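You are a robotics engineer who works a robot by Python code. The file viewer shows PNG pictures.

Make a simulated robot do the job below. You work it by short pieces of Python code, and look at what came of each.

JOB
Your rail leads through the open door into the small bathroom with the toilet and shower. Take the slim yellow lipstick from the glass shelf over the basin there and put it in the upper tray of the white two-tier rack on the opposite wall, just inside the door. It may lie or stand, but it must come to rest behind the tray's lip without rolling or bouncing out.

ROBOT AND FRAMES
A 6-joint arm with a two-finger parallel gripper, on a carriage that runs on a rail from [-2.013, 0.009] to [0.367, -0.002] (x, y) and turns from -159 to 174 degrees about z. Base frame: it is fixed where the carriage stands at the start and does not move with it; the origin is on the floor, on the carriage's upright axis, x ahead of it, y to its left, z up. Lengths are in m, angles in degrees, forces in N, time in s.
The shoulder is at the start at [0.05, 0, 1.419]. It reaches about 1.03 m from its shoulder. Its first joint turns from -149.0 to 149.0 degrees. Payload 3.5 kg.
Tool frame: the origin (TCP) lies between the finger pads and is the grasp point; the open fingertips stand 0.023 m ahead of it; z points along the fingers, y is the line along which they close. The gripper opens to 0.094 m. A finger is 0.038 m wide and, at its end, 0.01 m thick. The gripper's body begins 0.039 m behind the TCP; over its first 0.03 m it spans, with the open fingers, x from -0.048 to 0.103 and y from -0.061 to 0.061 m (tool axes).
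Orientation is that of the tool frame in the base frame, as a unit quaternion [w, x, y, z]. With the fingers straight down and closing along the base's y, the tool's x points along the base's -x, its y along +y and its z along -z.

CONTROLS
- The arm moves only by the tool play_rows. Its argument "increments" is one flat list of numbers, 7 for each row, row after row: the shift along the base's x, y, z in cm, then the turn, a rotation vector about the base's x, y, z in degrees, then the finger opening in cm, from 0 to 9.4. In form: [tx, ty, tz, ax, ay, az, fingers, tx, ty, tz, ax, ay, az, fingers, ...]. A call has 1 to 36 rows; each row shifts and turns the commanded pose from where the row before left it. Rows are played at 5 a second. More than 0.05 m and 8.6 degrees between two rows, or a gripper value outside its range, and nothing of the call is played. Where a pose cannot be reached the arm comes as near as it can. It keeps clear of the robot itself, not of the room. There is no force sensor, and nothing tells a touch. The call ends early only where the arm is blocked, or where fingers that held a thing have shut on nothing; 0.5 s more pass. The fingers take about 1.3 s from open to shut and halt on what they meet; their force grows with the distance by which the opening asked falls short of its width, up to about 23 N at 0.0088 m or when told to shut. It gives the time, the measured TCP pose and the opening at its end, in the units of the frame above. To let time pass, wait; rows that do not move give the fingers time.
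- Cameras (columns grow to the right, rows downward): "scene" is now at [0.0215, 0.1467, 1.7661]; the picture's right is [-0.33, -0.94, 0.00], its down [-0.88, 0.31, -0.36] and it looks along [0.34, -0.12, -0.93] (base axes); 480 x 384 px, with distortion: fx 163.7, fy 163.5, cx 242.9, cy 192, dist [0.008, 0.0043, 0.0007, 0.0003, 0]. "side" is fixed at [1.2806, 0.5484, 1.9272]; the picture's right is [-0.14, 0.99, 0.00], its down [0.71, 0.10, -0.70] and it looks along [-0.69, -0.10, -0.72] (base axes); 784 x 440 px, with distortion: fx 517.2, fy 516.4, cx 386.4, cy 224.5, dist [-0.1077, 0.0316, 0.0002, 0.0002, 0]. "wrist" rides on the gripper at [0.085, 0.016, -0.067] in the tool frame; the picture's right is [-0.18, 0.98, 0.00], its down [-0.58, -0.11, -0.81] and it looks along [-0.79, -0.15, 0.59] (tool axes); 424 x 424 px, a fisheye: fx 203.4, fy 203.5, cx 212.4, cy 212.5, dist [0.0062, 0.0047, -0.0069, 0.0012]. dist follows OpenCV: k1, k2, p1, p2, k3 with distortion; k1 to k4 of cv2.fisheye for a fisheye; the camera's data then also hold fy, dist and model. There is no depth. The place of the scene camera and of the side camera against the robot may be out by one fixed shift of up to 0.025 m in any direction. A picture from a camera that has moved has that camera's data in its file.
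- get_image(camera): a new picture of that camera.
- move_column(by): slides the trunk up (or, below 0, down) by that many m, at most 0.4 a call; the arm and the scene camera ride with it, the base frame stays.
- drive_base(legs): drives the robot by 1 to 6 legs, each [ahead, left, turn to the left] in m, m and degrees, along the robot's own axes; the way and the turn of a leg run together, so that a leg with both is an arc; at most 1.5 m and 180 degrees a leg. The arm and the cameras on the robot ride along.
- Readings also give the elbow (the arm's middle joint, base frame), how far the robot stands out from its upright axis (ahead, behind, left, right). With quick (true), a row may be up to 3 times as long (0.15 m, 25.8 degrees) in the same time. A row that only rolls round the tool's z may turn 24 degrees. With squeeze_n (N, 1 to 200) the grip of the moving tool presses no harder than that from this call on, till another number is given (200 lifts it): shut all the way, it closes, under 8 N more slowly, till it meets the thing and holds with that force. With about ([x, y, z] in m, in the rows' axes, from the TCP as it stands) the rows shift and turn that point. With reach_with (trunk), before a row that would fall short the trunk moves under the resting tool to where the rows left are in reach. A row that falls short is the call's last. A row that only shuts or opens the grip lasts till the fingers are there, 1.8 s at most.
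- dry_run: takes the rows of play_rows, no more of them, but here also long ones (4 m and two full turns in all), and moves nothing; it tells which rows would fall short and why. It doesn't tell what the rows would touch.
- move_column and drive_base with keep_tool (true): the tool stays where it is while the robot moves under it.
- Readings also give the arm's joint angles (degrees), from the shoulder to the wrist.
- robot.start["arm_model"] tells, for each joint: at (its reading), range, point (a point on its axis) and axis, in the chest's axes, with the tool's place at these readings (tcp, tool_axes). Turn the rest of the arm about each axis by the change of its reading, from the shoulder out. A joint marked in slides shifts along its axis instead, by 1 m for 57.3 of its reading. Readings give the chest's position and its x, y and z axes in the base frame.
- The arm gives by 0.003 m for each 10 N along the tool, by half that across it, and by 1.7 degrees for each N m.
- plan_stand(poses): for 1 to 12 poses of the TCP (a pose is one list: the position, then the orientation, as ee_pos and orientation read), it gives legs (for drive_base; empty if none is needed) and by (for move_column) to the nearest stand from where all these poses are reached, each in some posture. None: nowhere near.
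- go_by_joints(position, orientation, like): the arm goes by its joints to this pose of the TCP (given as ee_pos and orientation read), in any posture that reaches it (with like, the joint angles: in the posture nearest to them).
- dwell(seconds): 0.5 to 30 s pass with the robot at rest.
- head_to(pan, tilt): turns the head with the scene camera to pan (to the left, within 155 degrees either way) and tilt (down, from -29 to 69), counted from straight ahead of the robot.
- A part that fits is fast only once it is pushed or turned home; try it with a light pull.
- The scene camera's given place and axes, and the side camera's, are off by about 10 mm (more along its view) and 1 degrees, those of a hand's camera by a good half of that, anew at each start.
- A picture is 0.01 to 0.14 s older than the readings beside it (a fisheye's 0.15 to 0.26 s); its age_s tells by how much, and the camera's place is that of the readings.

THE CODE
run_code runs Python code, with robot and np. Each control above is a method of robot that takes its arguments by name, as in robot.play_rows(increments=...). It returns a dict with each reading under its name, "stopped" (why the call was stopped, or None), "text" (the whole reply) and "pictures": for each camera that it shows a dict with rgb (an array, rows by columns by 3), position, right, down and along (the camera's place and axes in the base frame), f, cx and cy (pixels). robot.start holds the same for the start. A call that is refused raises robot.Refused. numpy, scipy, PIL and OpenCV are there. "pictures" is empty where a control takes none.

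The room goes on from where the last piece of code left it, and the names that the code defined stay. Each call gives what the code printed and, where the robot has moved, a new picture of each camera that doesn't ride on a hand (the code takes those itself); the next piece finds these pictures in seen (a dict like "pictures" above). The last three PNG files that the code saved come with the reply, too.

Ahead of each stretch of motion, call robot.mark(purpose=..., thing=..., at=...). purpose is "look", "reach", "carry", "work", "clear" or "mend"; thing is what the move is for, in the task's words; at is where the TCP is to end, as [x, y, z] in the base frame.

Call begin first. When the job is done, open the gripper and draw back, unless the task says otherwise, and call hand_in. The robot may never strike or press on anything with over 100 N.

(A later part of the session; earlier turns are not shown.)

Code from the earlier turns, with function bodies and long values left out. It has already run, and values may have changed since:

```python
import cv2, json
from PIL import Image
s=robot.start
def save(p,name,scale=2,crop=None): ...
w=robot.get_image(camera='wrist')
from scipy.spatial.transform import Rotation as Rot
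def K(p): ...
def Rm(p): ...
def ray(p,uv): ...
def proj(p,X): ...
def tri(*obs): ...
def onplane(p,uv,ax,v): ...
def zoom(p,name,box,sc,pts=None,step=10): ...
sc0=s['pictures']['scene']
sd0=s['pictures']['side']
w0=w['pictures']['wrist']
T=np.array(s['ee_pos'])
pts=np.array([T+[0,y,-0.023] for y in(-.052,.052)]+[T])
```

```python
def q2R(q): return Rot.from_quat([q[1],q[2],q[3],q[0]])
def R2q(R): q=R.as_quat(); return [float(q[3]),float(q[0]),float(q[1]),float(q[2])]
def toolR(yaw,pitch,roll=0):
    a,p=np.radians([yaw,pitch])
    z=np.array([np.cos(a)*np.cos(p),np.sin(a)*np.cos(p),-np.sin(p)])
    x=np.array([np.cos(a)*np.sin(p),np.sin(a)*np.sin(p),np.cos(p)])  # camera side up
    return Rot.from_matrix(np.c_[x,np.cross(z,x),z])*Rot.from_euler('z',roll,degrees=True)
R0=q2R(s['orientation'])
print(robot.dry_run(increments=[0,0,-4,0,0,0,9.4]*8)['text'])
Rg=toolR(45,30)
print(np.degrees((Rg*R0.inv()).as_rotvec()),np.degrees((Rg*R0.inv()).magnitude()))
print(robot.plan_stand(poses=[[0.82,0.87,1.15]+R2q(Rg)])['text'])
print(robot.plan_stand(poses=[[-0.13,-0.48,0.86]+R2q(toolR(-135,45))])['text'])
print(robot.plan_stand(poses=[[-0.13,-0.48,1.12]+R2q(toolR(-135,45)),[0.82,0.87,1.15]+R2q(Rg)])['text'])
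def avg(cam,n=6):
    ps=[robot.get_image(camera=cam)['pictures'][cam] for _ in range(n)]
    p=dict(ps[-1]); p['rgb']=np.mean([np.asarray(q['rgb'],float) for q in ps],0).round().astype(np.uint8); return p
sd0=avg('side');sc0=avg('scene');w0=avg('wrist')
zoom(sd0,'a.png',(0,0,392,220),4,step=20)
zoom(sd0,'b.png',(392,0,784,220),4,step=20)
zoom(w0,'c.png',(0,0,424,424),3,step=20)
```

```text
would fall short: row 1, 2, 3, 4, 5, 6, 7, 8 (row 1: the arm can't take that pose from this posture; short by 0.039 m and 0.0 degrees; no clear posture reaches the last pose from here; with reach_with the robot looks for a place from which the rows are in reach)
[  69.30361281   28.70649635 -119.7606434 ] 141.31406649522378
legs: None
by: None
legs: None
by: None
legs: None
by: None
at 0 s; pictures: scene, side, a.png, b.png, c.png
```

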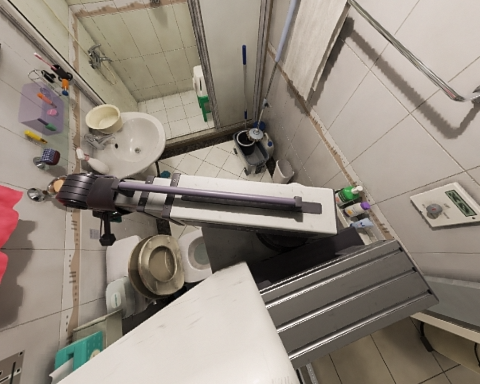

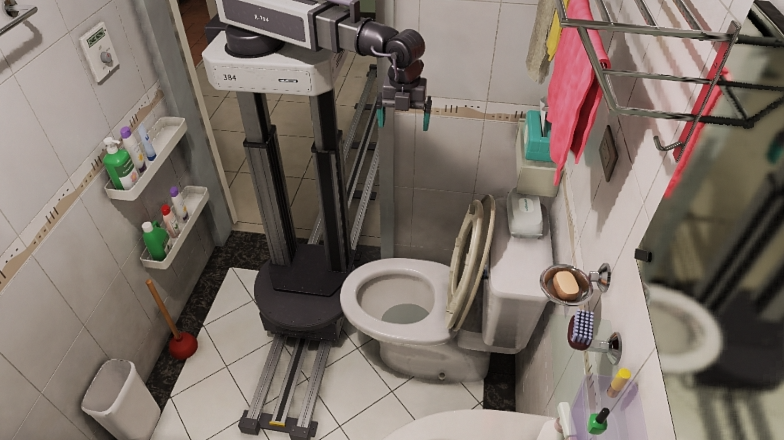

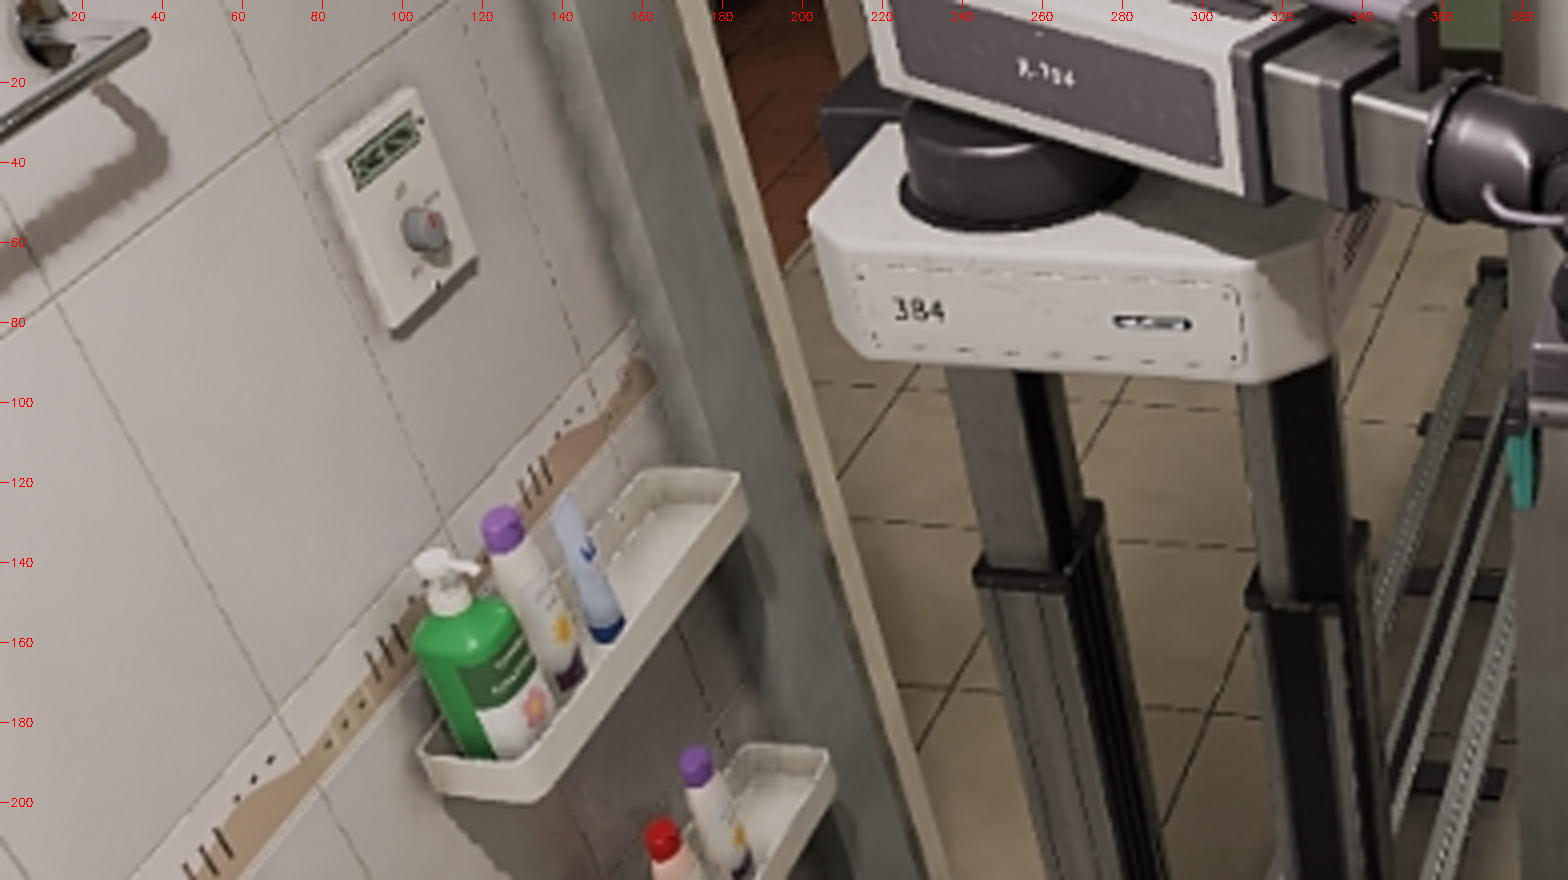

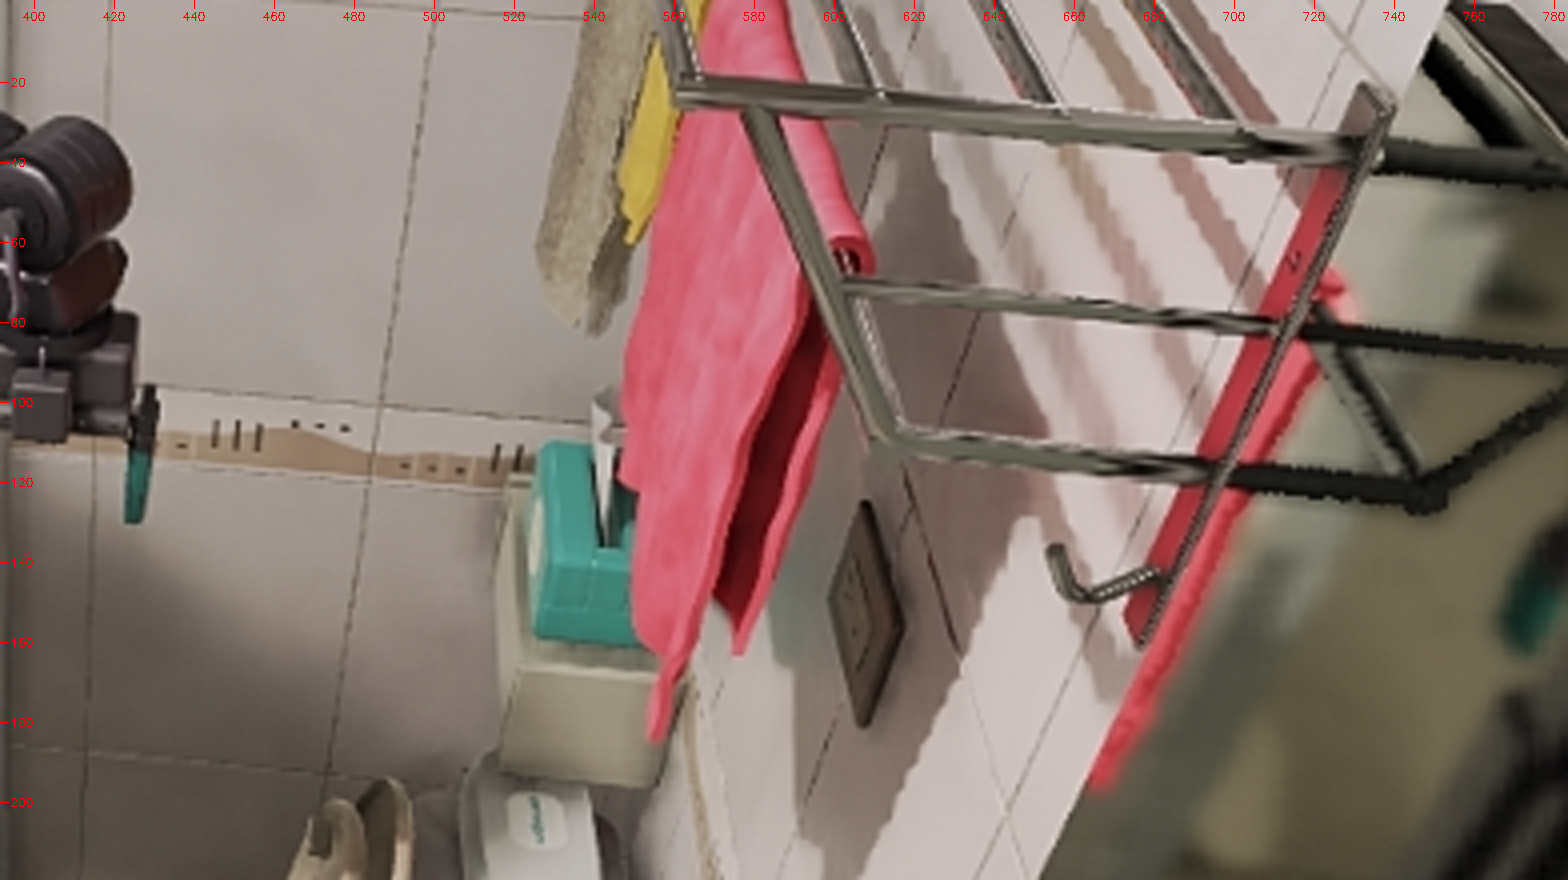

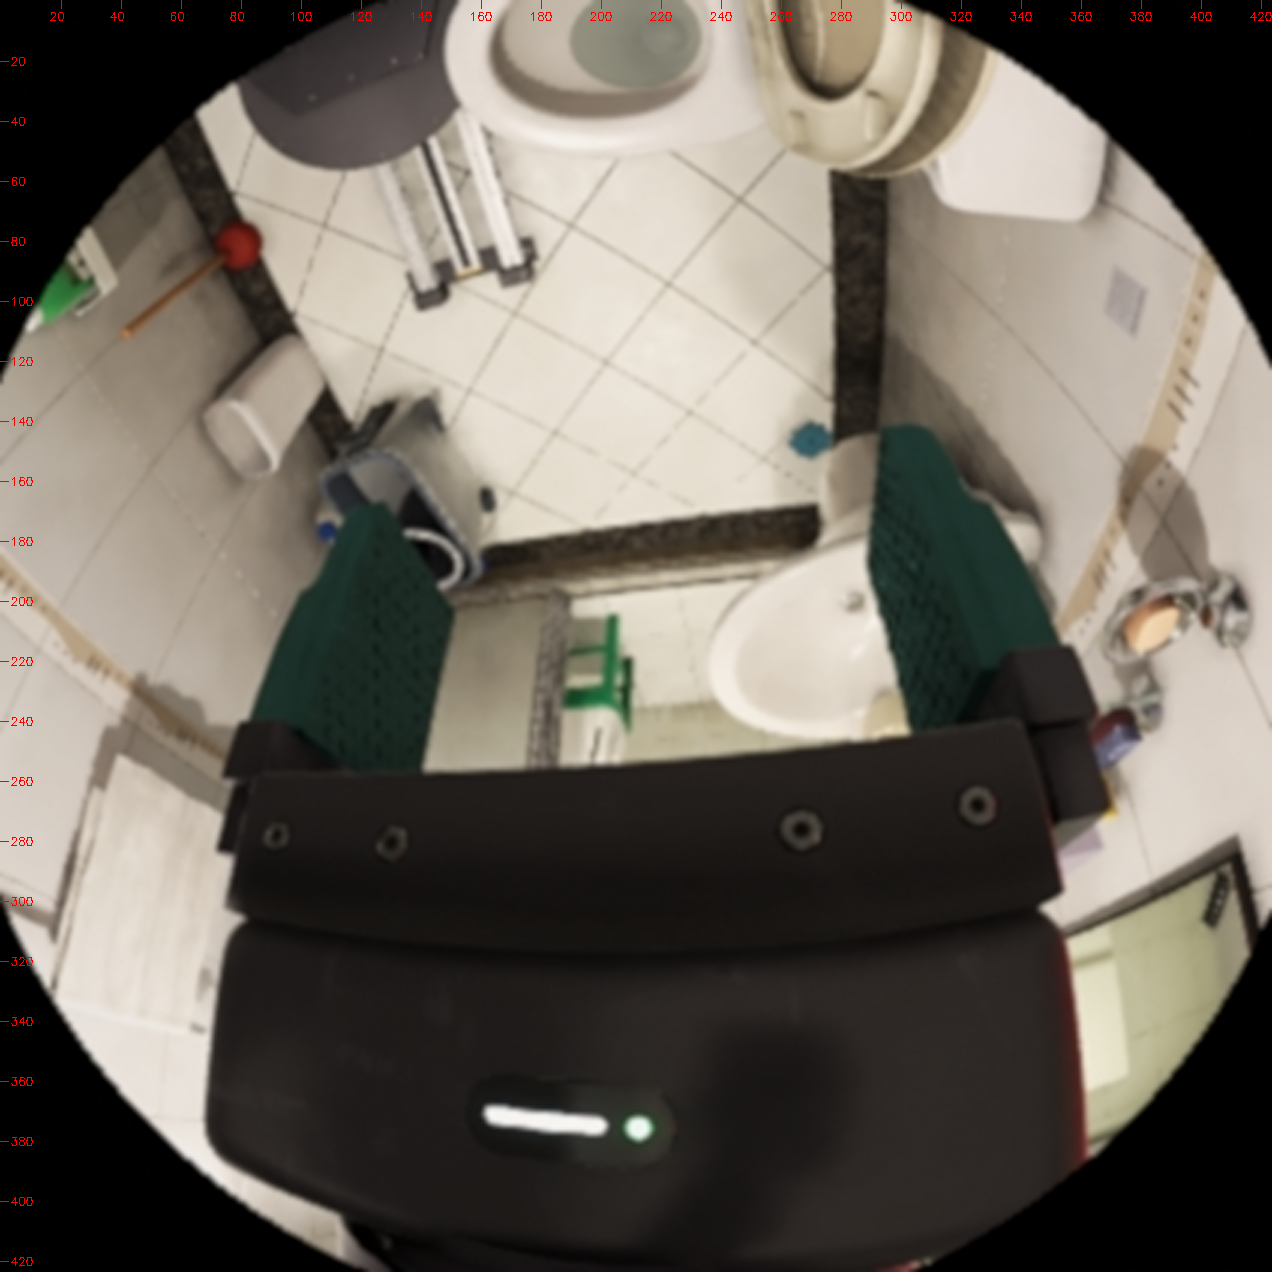

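```python
robot.mark(purpose='reach',thing='slim yellow lipstick',at=[0.61,0.426,1.248])
r=robot.drive_base(legs=[[0.36,0,0]]); print(r['text'])
sd1=avg('side');sc1=avg('scene');w1=avg('wrist'); r1=r
zoom(sc1,'a.png',(0,130,110,290),7)
zoom(sd1,'b.png',(200,0,560,280),4,step=20)
zoom(w1,'c.png',(0,0,424,424),3,step=20)
```

```text
clock: 2.8
ee_pos: [0.6116, 0.4262, 1.2467]
orientation: [0.0, -0.001, 1.0, 0.0]
width: 0.0941
joint angles: [-64.8, 0.0, 2.0, 2.1, 0.0, -90.0, 64.8]
elbow: [0.5703, 0.3362, 1.4184]
trunk travel left (down, up): [-0.944, 0.026]
robot x, y, heading: [0.3623, -0.0047, 0.1]
stands out: [0.3, 2.588, 0.488, 0.219]
chest position: [0.3633, -0.0006, 1.4185]
chest axes: [[1.0, 0.0031, 0.0003], [-0.0031, 1.0, -0.0001], [-0.0003, 0.0001, 1.0]]
head pan, tilt: [-19.3, 68.8]
at 3 s; pictures: scene, side, a.png, b.png, c.png
```

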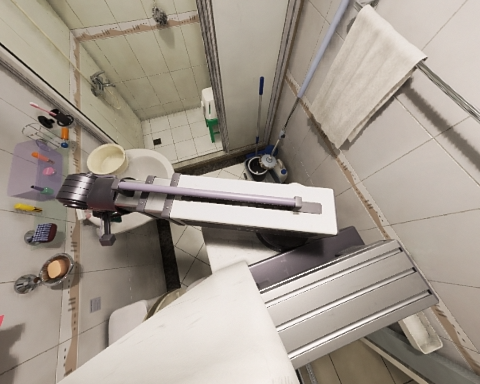

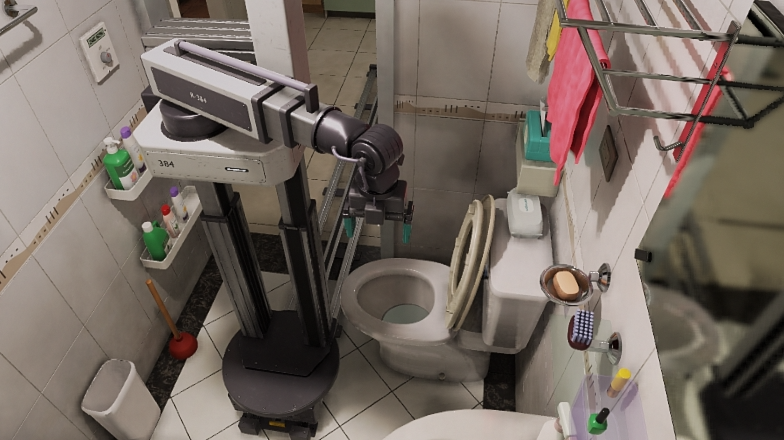

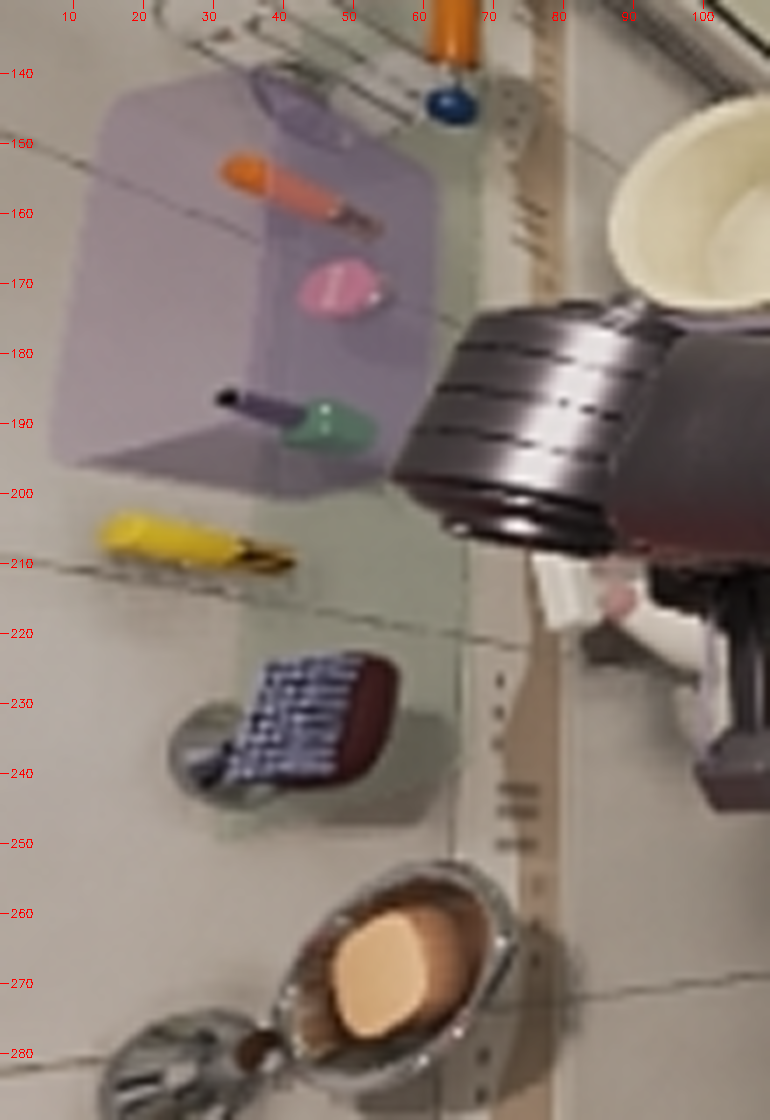

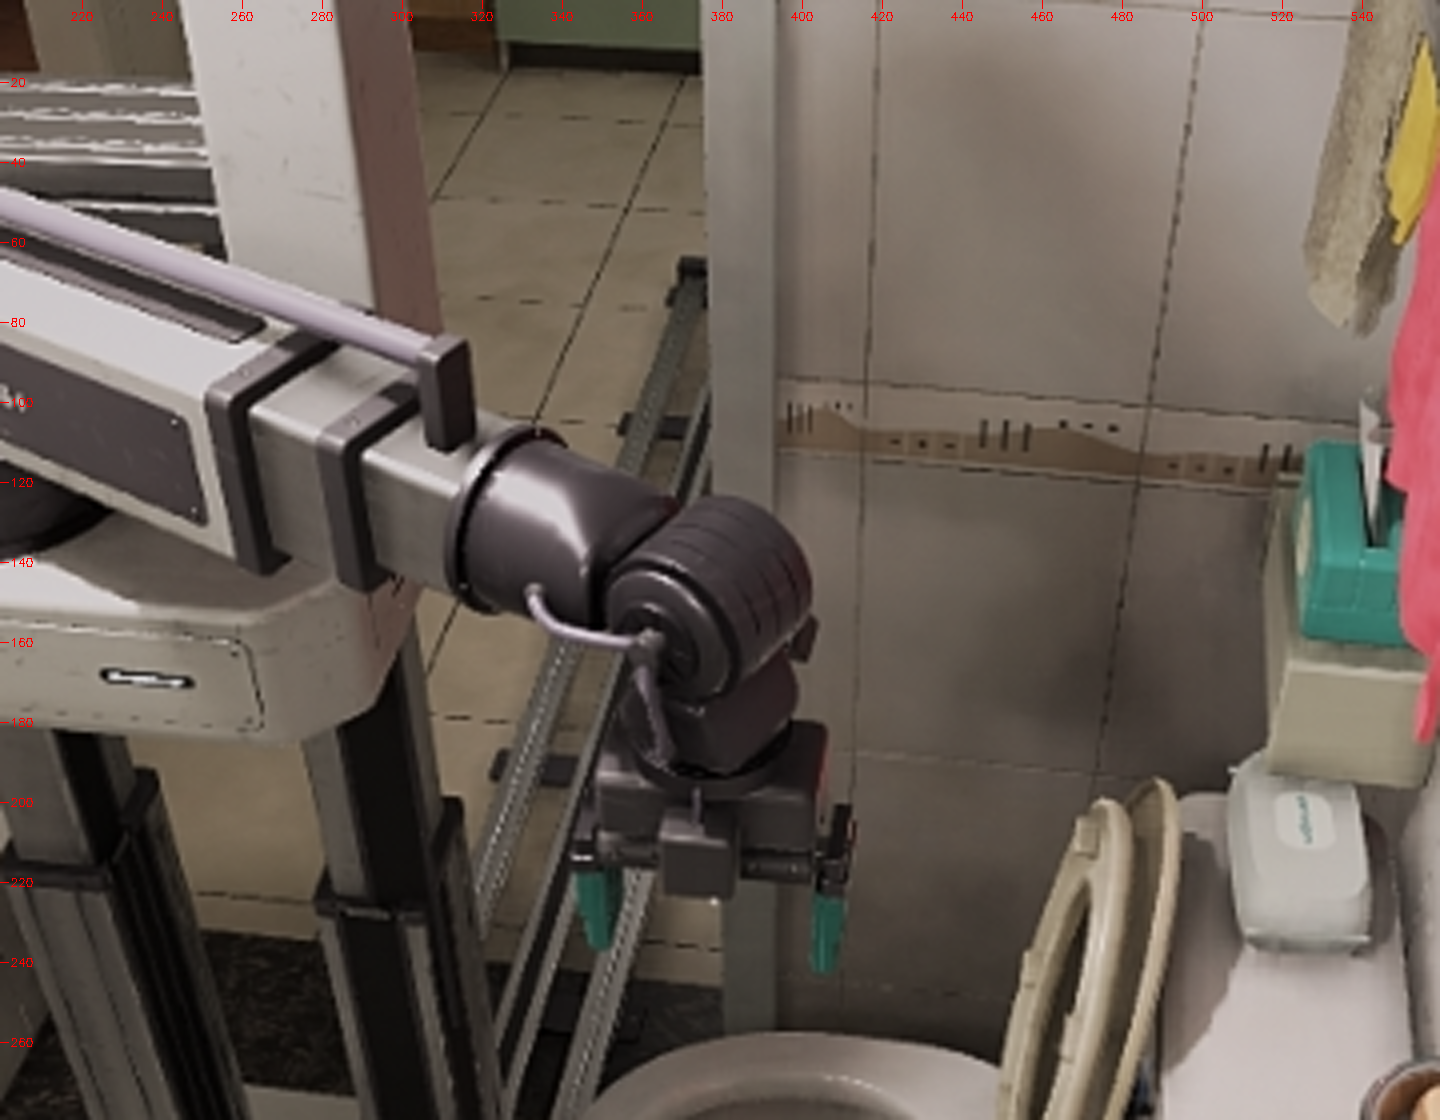

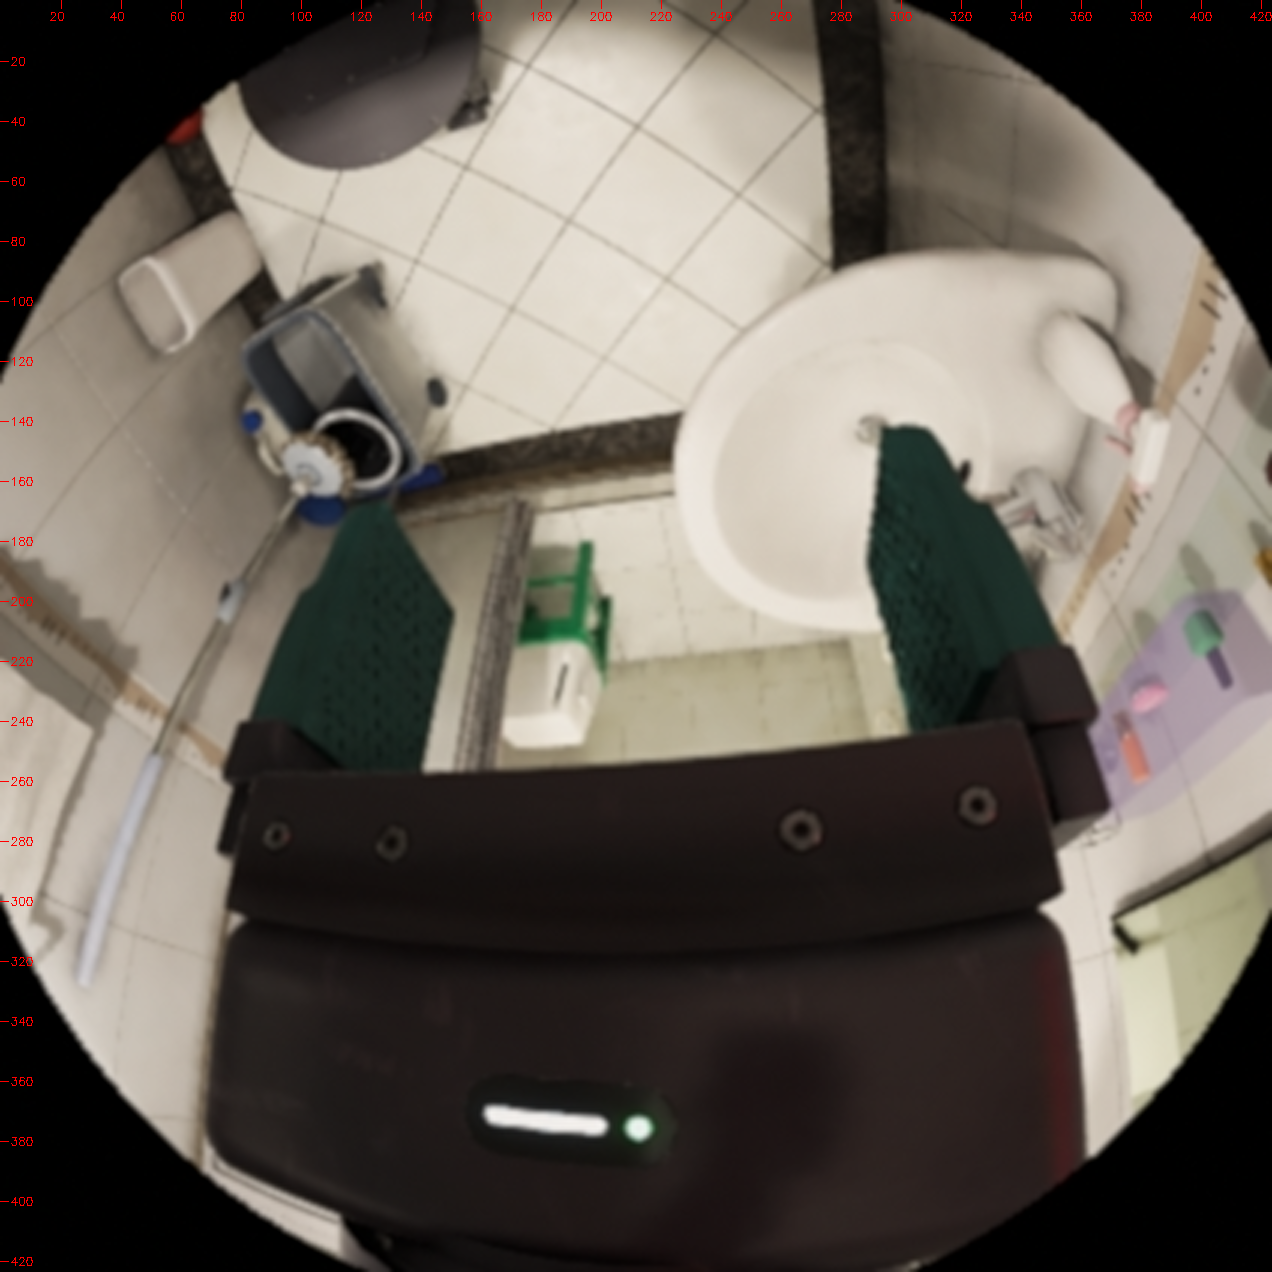

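```python
zoom(sc1,'a.png',(370,280,480,384),10)
zoom(sd1,'b.png',(330,160,430,260),10)
zoom(w1,'c.png',(334,120,424,330),6)
```

```text
at 3 s; pictures: a.png, b.png, c.png
```

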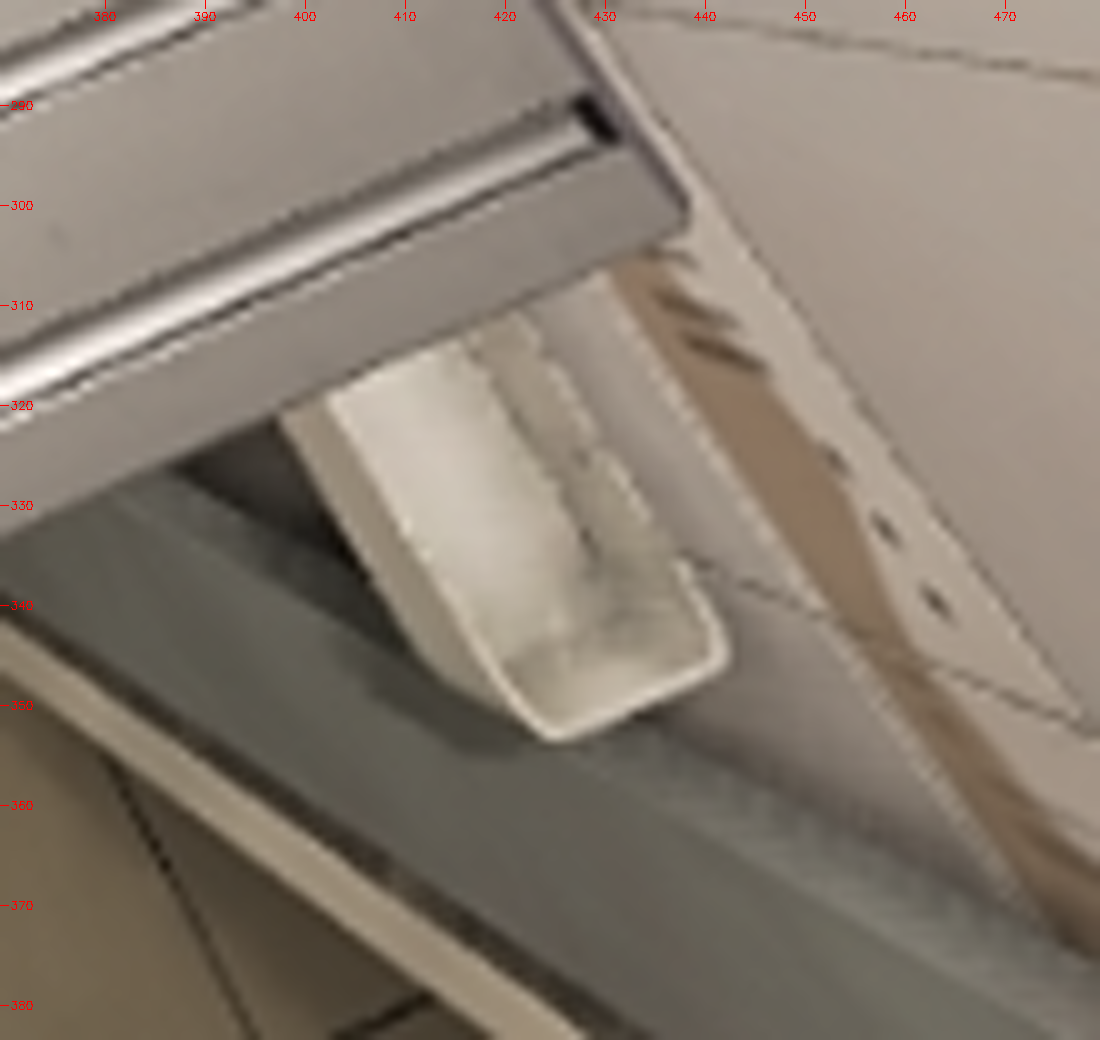

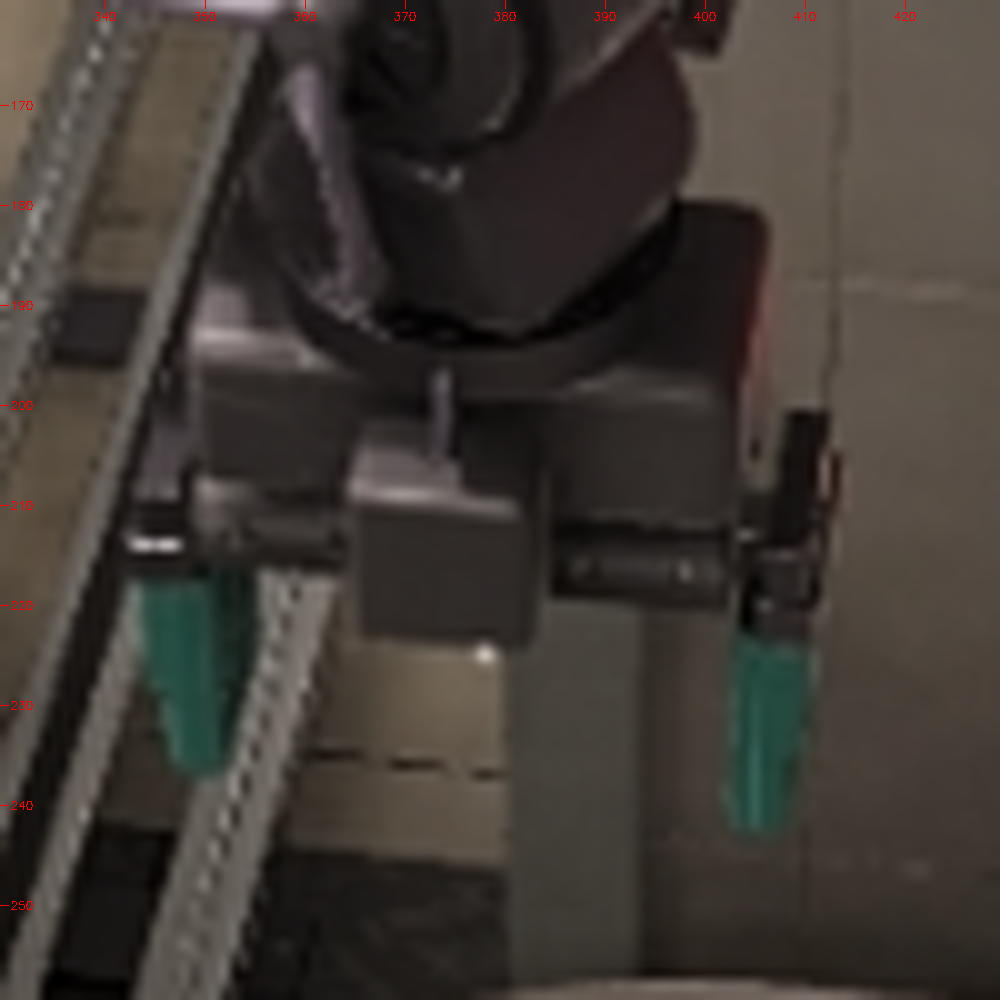

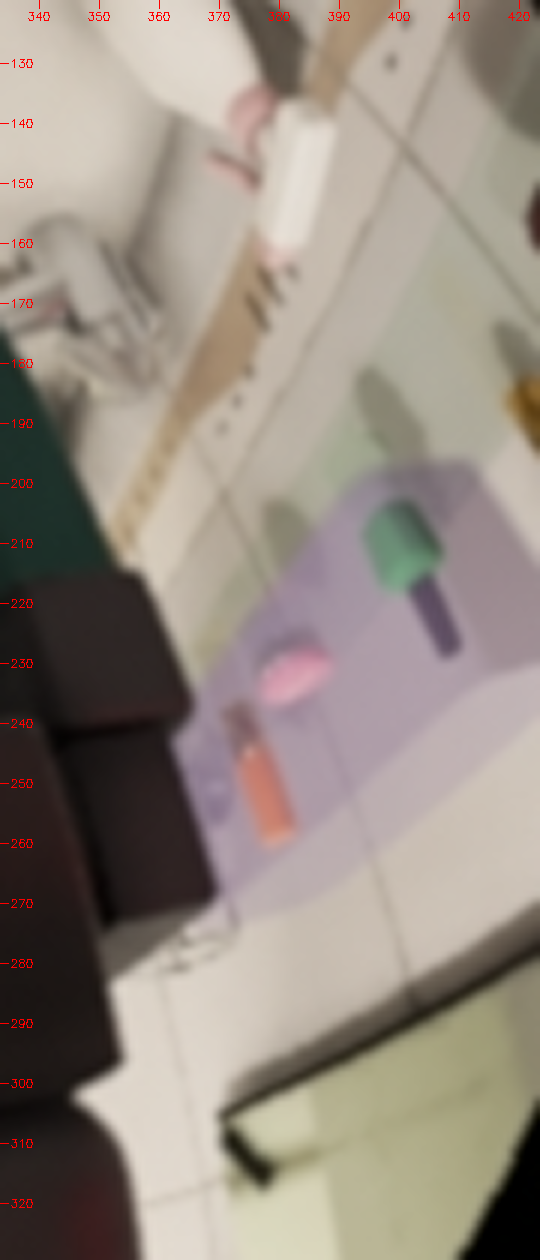

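```python
zoom(sd0,'a.png',(140,280,540,440),4,step=20)
zoom(w0,'b.png',(70,30,310,190),6)
zoom(sc1,'c.png',(50,160,230,310),7)
```

```text
at 3 s; pictures: a.png, b.png, c.png
```

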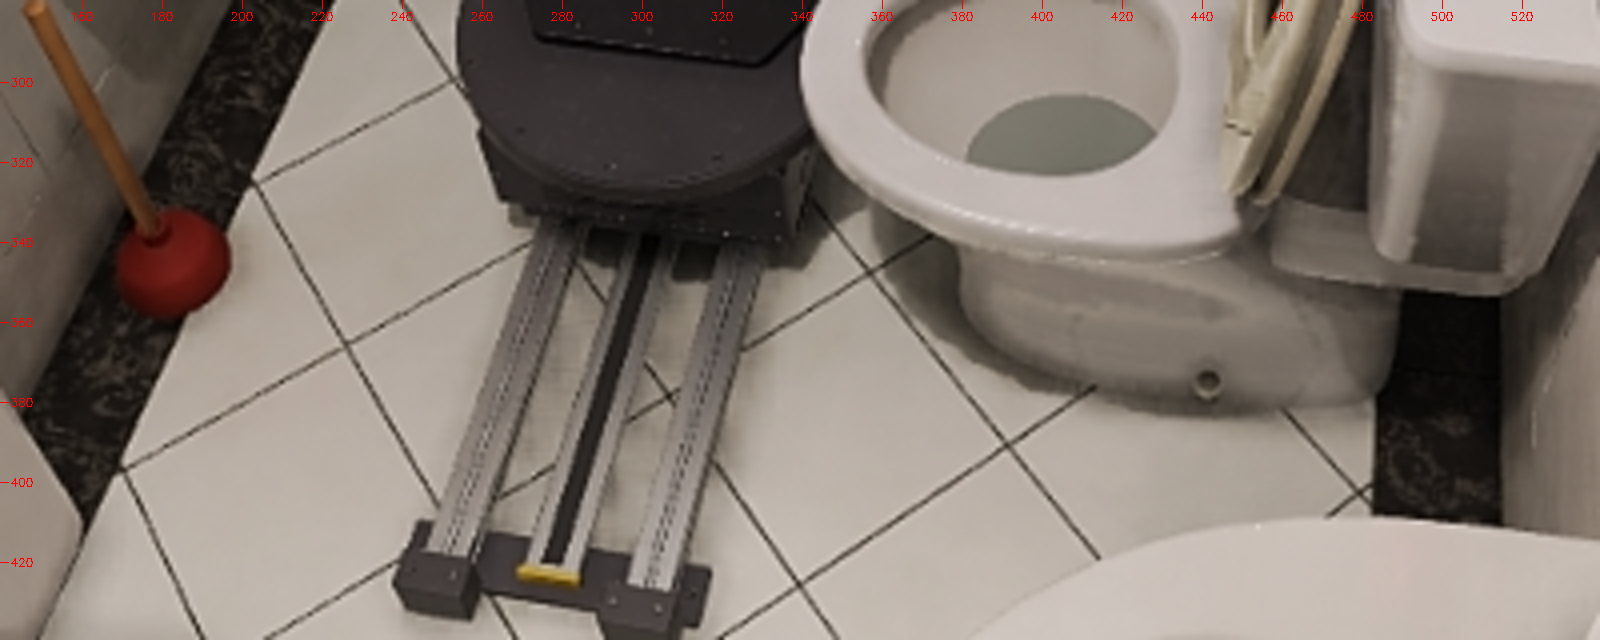

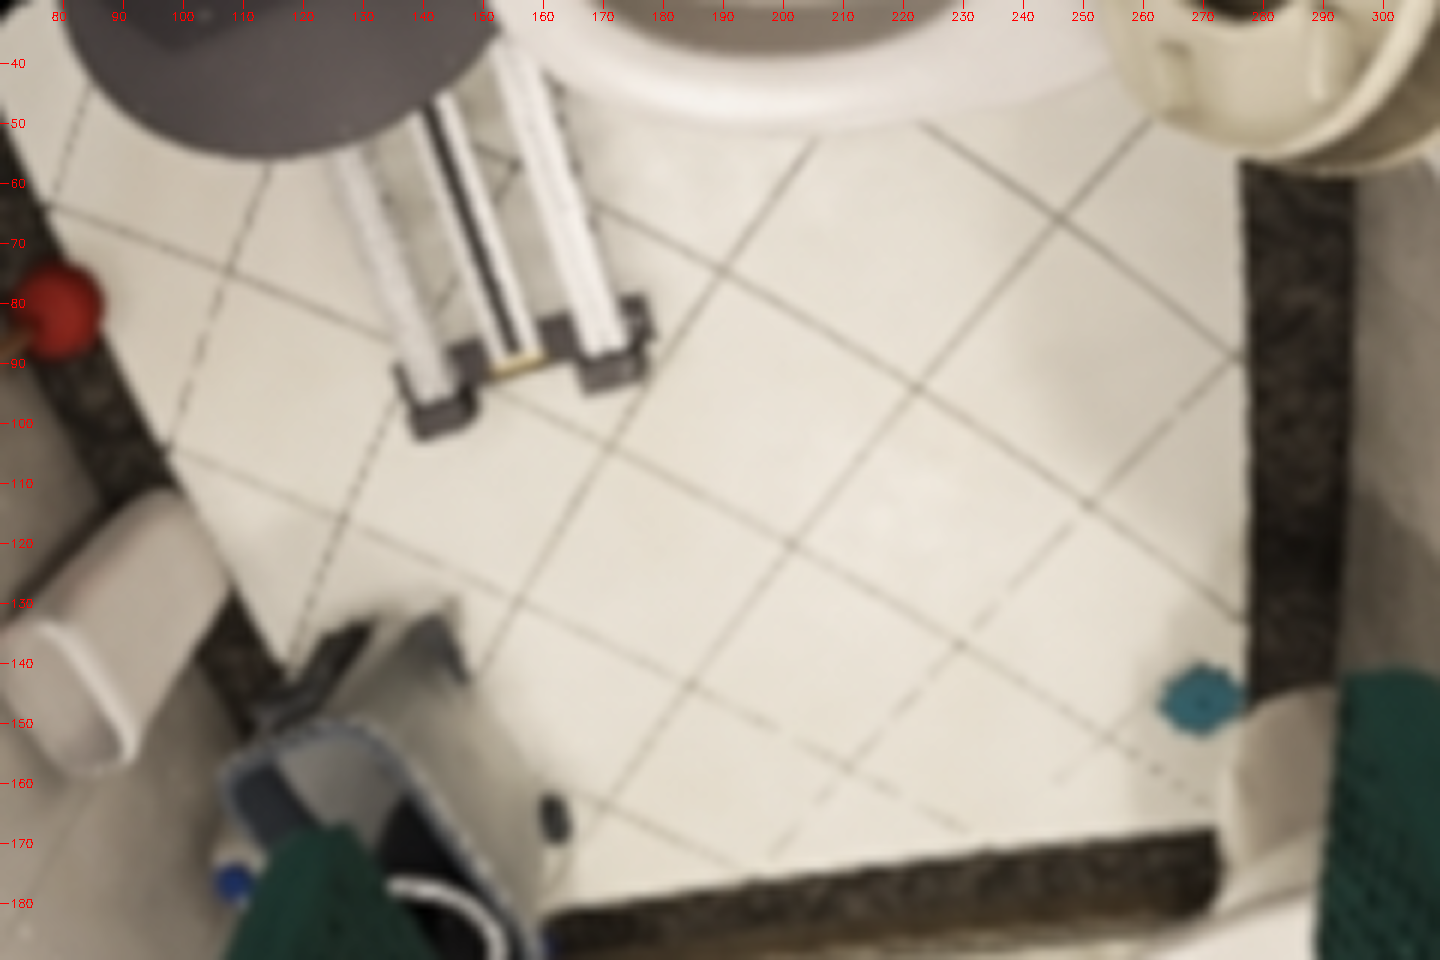

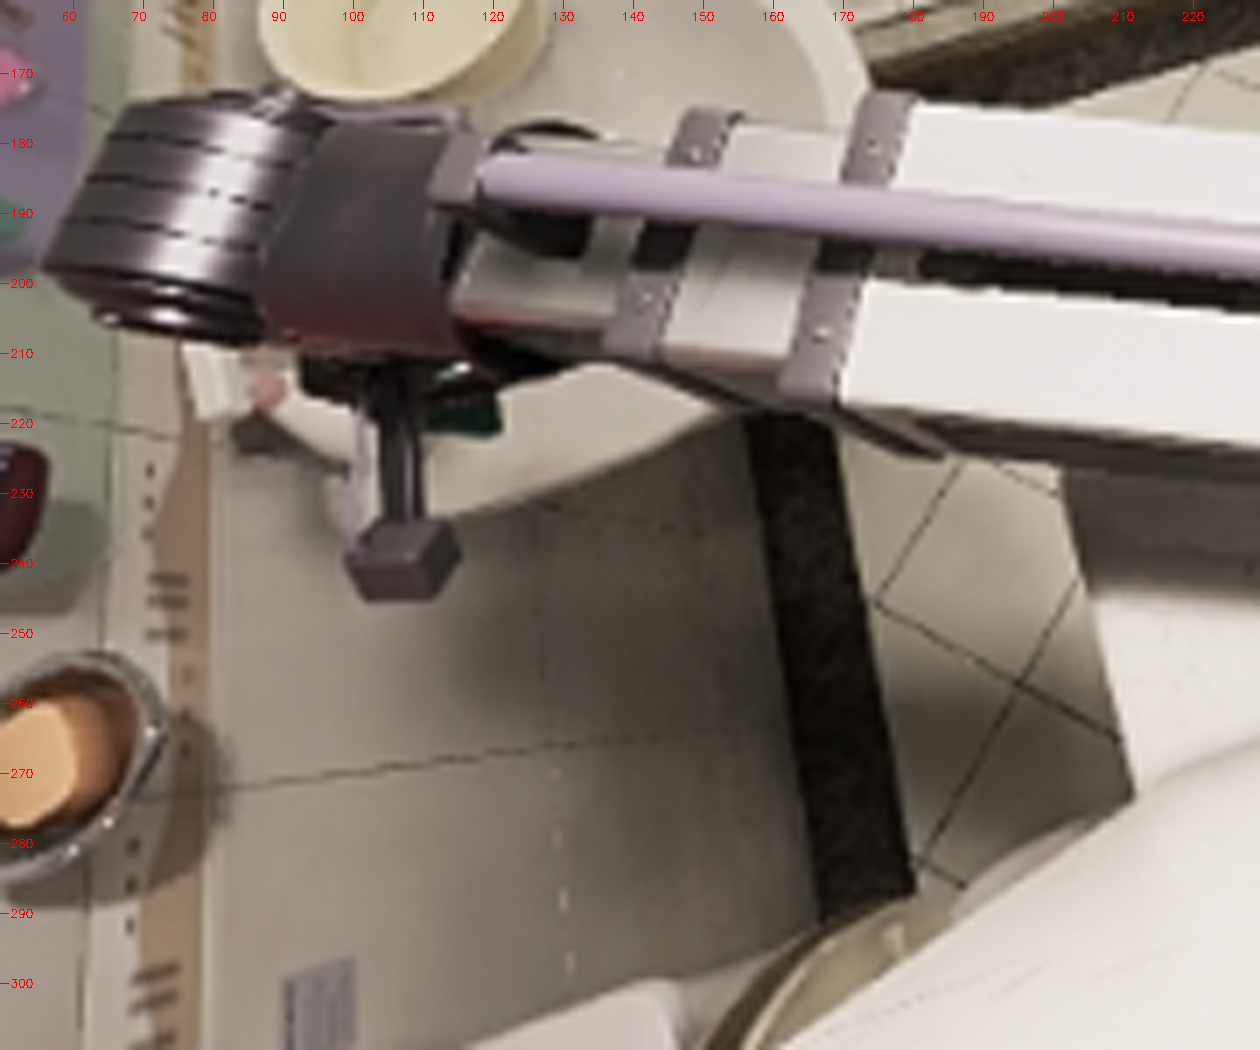

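```python
from scipy.optimize import least_squares
def pose(r): return np.array(r['ee_pos']),q2R(r['orientation'])
views={'sd':('side',sd0),'sc0':('scene',sc0),'sc1':('scene',sc1),'w0':('wrist',w0),'w1':('wrist',w1)}
P={ 'fA':dict(sd=(203.5,325),w0=(78,63.8)),'fB':dict(sd=(226,365.7),w0=(108,74.7)),'fC':dict(sd=(170.5,396.8),w0=(97.5,104.3)),
'fD':dict(sd=(307.3,378.8),w0=(155.5,56.7)),'fE':dict(sd=(339.5,425.5),w0=(190,74.5)),'fF':dict(sd=(478.5,403),sc1=(180.7,282.3)),
'fG':dict(w0=(246.2,66),sc1=(195.3,257.3)),'fH':dict(w0=(275,88.7),sc1=(174.5,245.7),w1=(272,36)),'fI':dict(w0=(222.3,94),w1=(211.7,41.7)),
'fJ':dict(w0=(251,113.5),w1=(245.5,64.5)),'fK':dict(w0=(201.5,120.3),w1=(185.5,76.3)),
'liptop':dict(sd=(624.3,372.7),sc0=(26.5,132.3),sc1=(17.5,206.2),w0=(369.5,271)),
'lipbase':dict(sd=(612,392.5),sc0=(44.7,141.8),sc1=(39,209.7),w1=(422,185.5)),
'polishtop':dict(sd=(605.5,409.7),sc0=(38,119),sc1=(31.7,186.3),w1=(408.5,227.7)),
'pink':dict(sc0=(51.5,111.7),sc1=(48.3,171),w1=(382.5,232)),
'orangetop':dict(sc0=(39,93.7),sc1=(33.5,153.5),w1=(380.3,259)),
'soap':dict(sd=(566.5,281.5),sc1=(53.7,268.7),w0=(385.5,209.5)),
'purplecap':dict(sc0=(366.5,204.8),sd=(124.5,129)),'pump':dict(sc0=(359.5,188),sd=(107.5,139)),
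'plunger':dict(w0=(41.5,110.5),sd=(148.2,281)),'lowcorner':dict(w0=(25.5,104.3),sd=(139.7,258)),
'trayFR':dict(sc1=(424.8,353),sd=(184,118.3)),'trayBR':dict(sc1=(441.7,345.3),sd=(161,116.8)),
'dot1':dict(sc1=(457.8,332.2),sd=(141.5,105)),'dot2':dict(sc1=(463,339.7),sd=(144.7,101.8)),
'boxTB':dict(sc0=(18,121),sc1=(7,195),sd=(637,382),w0=(367,282)),
'tubetopa':dict(sc0=(367,217.5),sd=(137.5,128)),'tubetopb':dict(sc0=(373,225),sd=(142,122.5)),
'brushA':dict(sc1=(33,240),sd=(592,312.5)),'brushB':dict(sc1=(46,240),sd=(578,310.5)),'brushC':dict(sc1=(38.3,224.7),sd=(589.8,337)),
}
# points fixed on the tool: (view, reading, tool point, pixel)
TP=[('sd',s,(-.017,-.052,.023),(380.5,126.7)),('sd',s,(-.017,.052,.023),(424.7,130.2)),
    ('sd',r1,(-.017,-.052,.023),(349.5,237)),('sd',r1,(-.017,.052,.023),(405,243))]
cams=['side','scene','wrist']
def corr(p,c):
    q=dict(p);R=Rm(p);q['position']=np.array(p['position'])+R@c[:3];R2=R@Rot.from_rotvec(c[3:]).as_matrix()
    q['right'],q['down'],q['along']=R2.T;return q
sig={'side':[.018]*3+[.017]*3,'scene':[.018]*3+[.017]*3,'wrist':[.004]*3+[.009]*3}
def BA(show=True):
    global C,X
    names=list(P);x0=np.r_[np.zeros(18),np.concatenate([tri(*[(views[v][1],uv) for v,uv in P[n].items()])[0] for n in names])]
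    def res(x,lab=False):
        C={c:x[6*i:6*i+6] for i,c in enumerate(cams)};V={v:corr(p,C[c]) for v,(c,p) in views.items()};o=[];L=[]
        for c in cams:o+=list(C[c]/sig[c])
        for i,n in enumerate(names):
            Xn=x[18+3*i:21+3*i]
            for v,uv in P[n].items(): e=proj(V[v],Xn)[0]-uv;o+=list(e/.6);L.append((n,v,e.round(1)))
            if n[0]=='f':o.append(Xn[2]/.003)
        for v,rr,tp,uv in TP:
            t,R=pose(rr);e=proj(V[v],t+R.apply(tp))[0]-uv;o+=list(e/(2.5 if views[v][0]=='wrist' else 1.));L.append(('tool',v,e.round(1)))
        return L if lab else np.array(o)
    f=least_squares(res,x0,loss='soft_l1',x_scale=0.01)
    C={c:f.x[6*i:6*i+6] for i,c in enumerate(cams)};X={n:f.x[18+3*i:21+3*i] for i,n in enumerate(names)}
    if show:
        for c in cams:print(c,C[c][:3].round(4),np.degrees(C[c][3:]).round(2))
        for n in names:
            if n[0]!='f':print(n,X[n].round(4))
        print([l for l in res(f.x,True) if np.abs(l[2]).max()>1.0])
BA()
W=corr(w1,C['wrist']);t,R=pose(r1)
def toolray(W,t,R,uv,ax,v):
    o,d=ray(W,uv);o=R.inv().apply(o-t);d=R.inv().apply(d);return (o+d*(v-o[ax])/d[ax]).round(4)
for uv,y in [((128,167),-.047),((151,203),-.047),((140,256),-.047),((293,142),.047),((289,187),.047),((303,243),.047),((85,257),-.05),((340,239),.05),((75,301),-.05),((353,295),.05),((68,375),-.05),((361,385),.05),((76,308),-.05),((352,306),.05)]:
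    print(uv,toolray(W,t,R,uv,1,y),toolray(w1,t,R,uv,1,y))
```

```text
side [-0.0057 -0.0049  0.0072] [ 0.45 -0.26 -0.34]
scene [ 0.016   0.0135 -0.0063] [-0.66  0.19  0.04]
wrist [ 0.0037 -0.0004  0.0005] [-0.13 -0.19 -0.06]
liptop [0.8053 0.872  1.1584]
lipbase [0.8072 0.8729 1.0914]
polishtop [0.8754 0.8327 1.1565]
pink [0.9767 0.8334 1.1065]
orangetop [1.0299 0.8316 1.1643]
soap [0.5516 0.8178 1.0776]
purplecap [ 0.0133 -0.5373  0.9578]
pump [ 0.1025 -0.5391  0.9805]
plunger [ 0.2549 -0.5028  0.451 ]
lowcorner [ 0.1622 -0.5821  0.4602]
trayFR [-0.2912 -0.5048  0.7999]
trayBR [-0.2917 -0.6014  0.7982]
dot1 [-0.2023 -0.6053  0.91  ]
dot2 [-0.2283 -0.6068  0.9075]
boxTB [0.8396 0.8743 1.189 ]
tubetopa [-0.0448 -0.5321  0.9215]
tubetopb [-0.0892 -0.5419  0.914 ]
brushA [0.6658 0.8419 1.129 ]
brushB [0.6559 0.8186 1.1159]
brushC [0.7208 0.8318 1.1274]
[('fK', 'w0', array([-2.5,  2. ])), ('lipbase', 'w1', array([-1.5, -0.1])), ('boxTB', 'sd', array([-1.3,  0.4])), ('boxTB', 'w0', array([ 1.1, -0.1])), ('brushB', 'sc1', array([-1.7,  0.6]))]
(128, 167) [ 0.017  -0.047   0.0255] [ 0.021  -0.047   0.0208]
(151, 203) [-0.0199 -0.047   0.0257] [-0.0142 -0.047   0.0212]
(140, 256) [-0.0199 -0.047  -0.017 ] [-0.0141 -0.047  -0.0196]
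(293, 142) [0.0267 0.047  0.0126] [0.0212 0.047  0.0209]
(289, 187) [-0.003   0.047   0.0106] [-0.0117  0.047   0.0186]
(303, 243) [-0.0055  0.047  -0.0239] [-0.0149  0.047  -0.0196]
(85, 257) [ 0.0218 -0.05   -0.0369] [ 0.0255 -0.05   -0.0387]
(340, 239) [ 0.0266  0.05   -0.0396] [ 0.0213  0.05   -0.0373]
(75, 301) [ 0.0214 -0.05   -0.0572] [ 0.0251 -0.05   -0.058 ]
(353, 295) [ 0.0253  0.05   -0.058 ] [ 0.0197  0.05   -0.0577]
(68, 375) [ 0.02   -0.05   -0.0897] [ 0.0239 -0.05   -0.0888]
(361, 385) [ 0.0237  0.05   -0.0863] [ 0.0177  0.05   -0.0892]
(76, 308) [ 0.02   -0.05   -0.0599] [ 0.0238 -0.05   -0.0606]
(352, 306) [ 0.0232  0.05   -0.061 ] [ 0.0174  0.05   -0.0611]
at 3 s; pictures: none, as the robot has not moved
```

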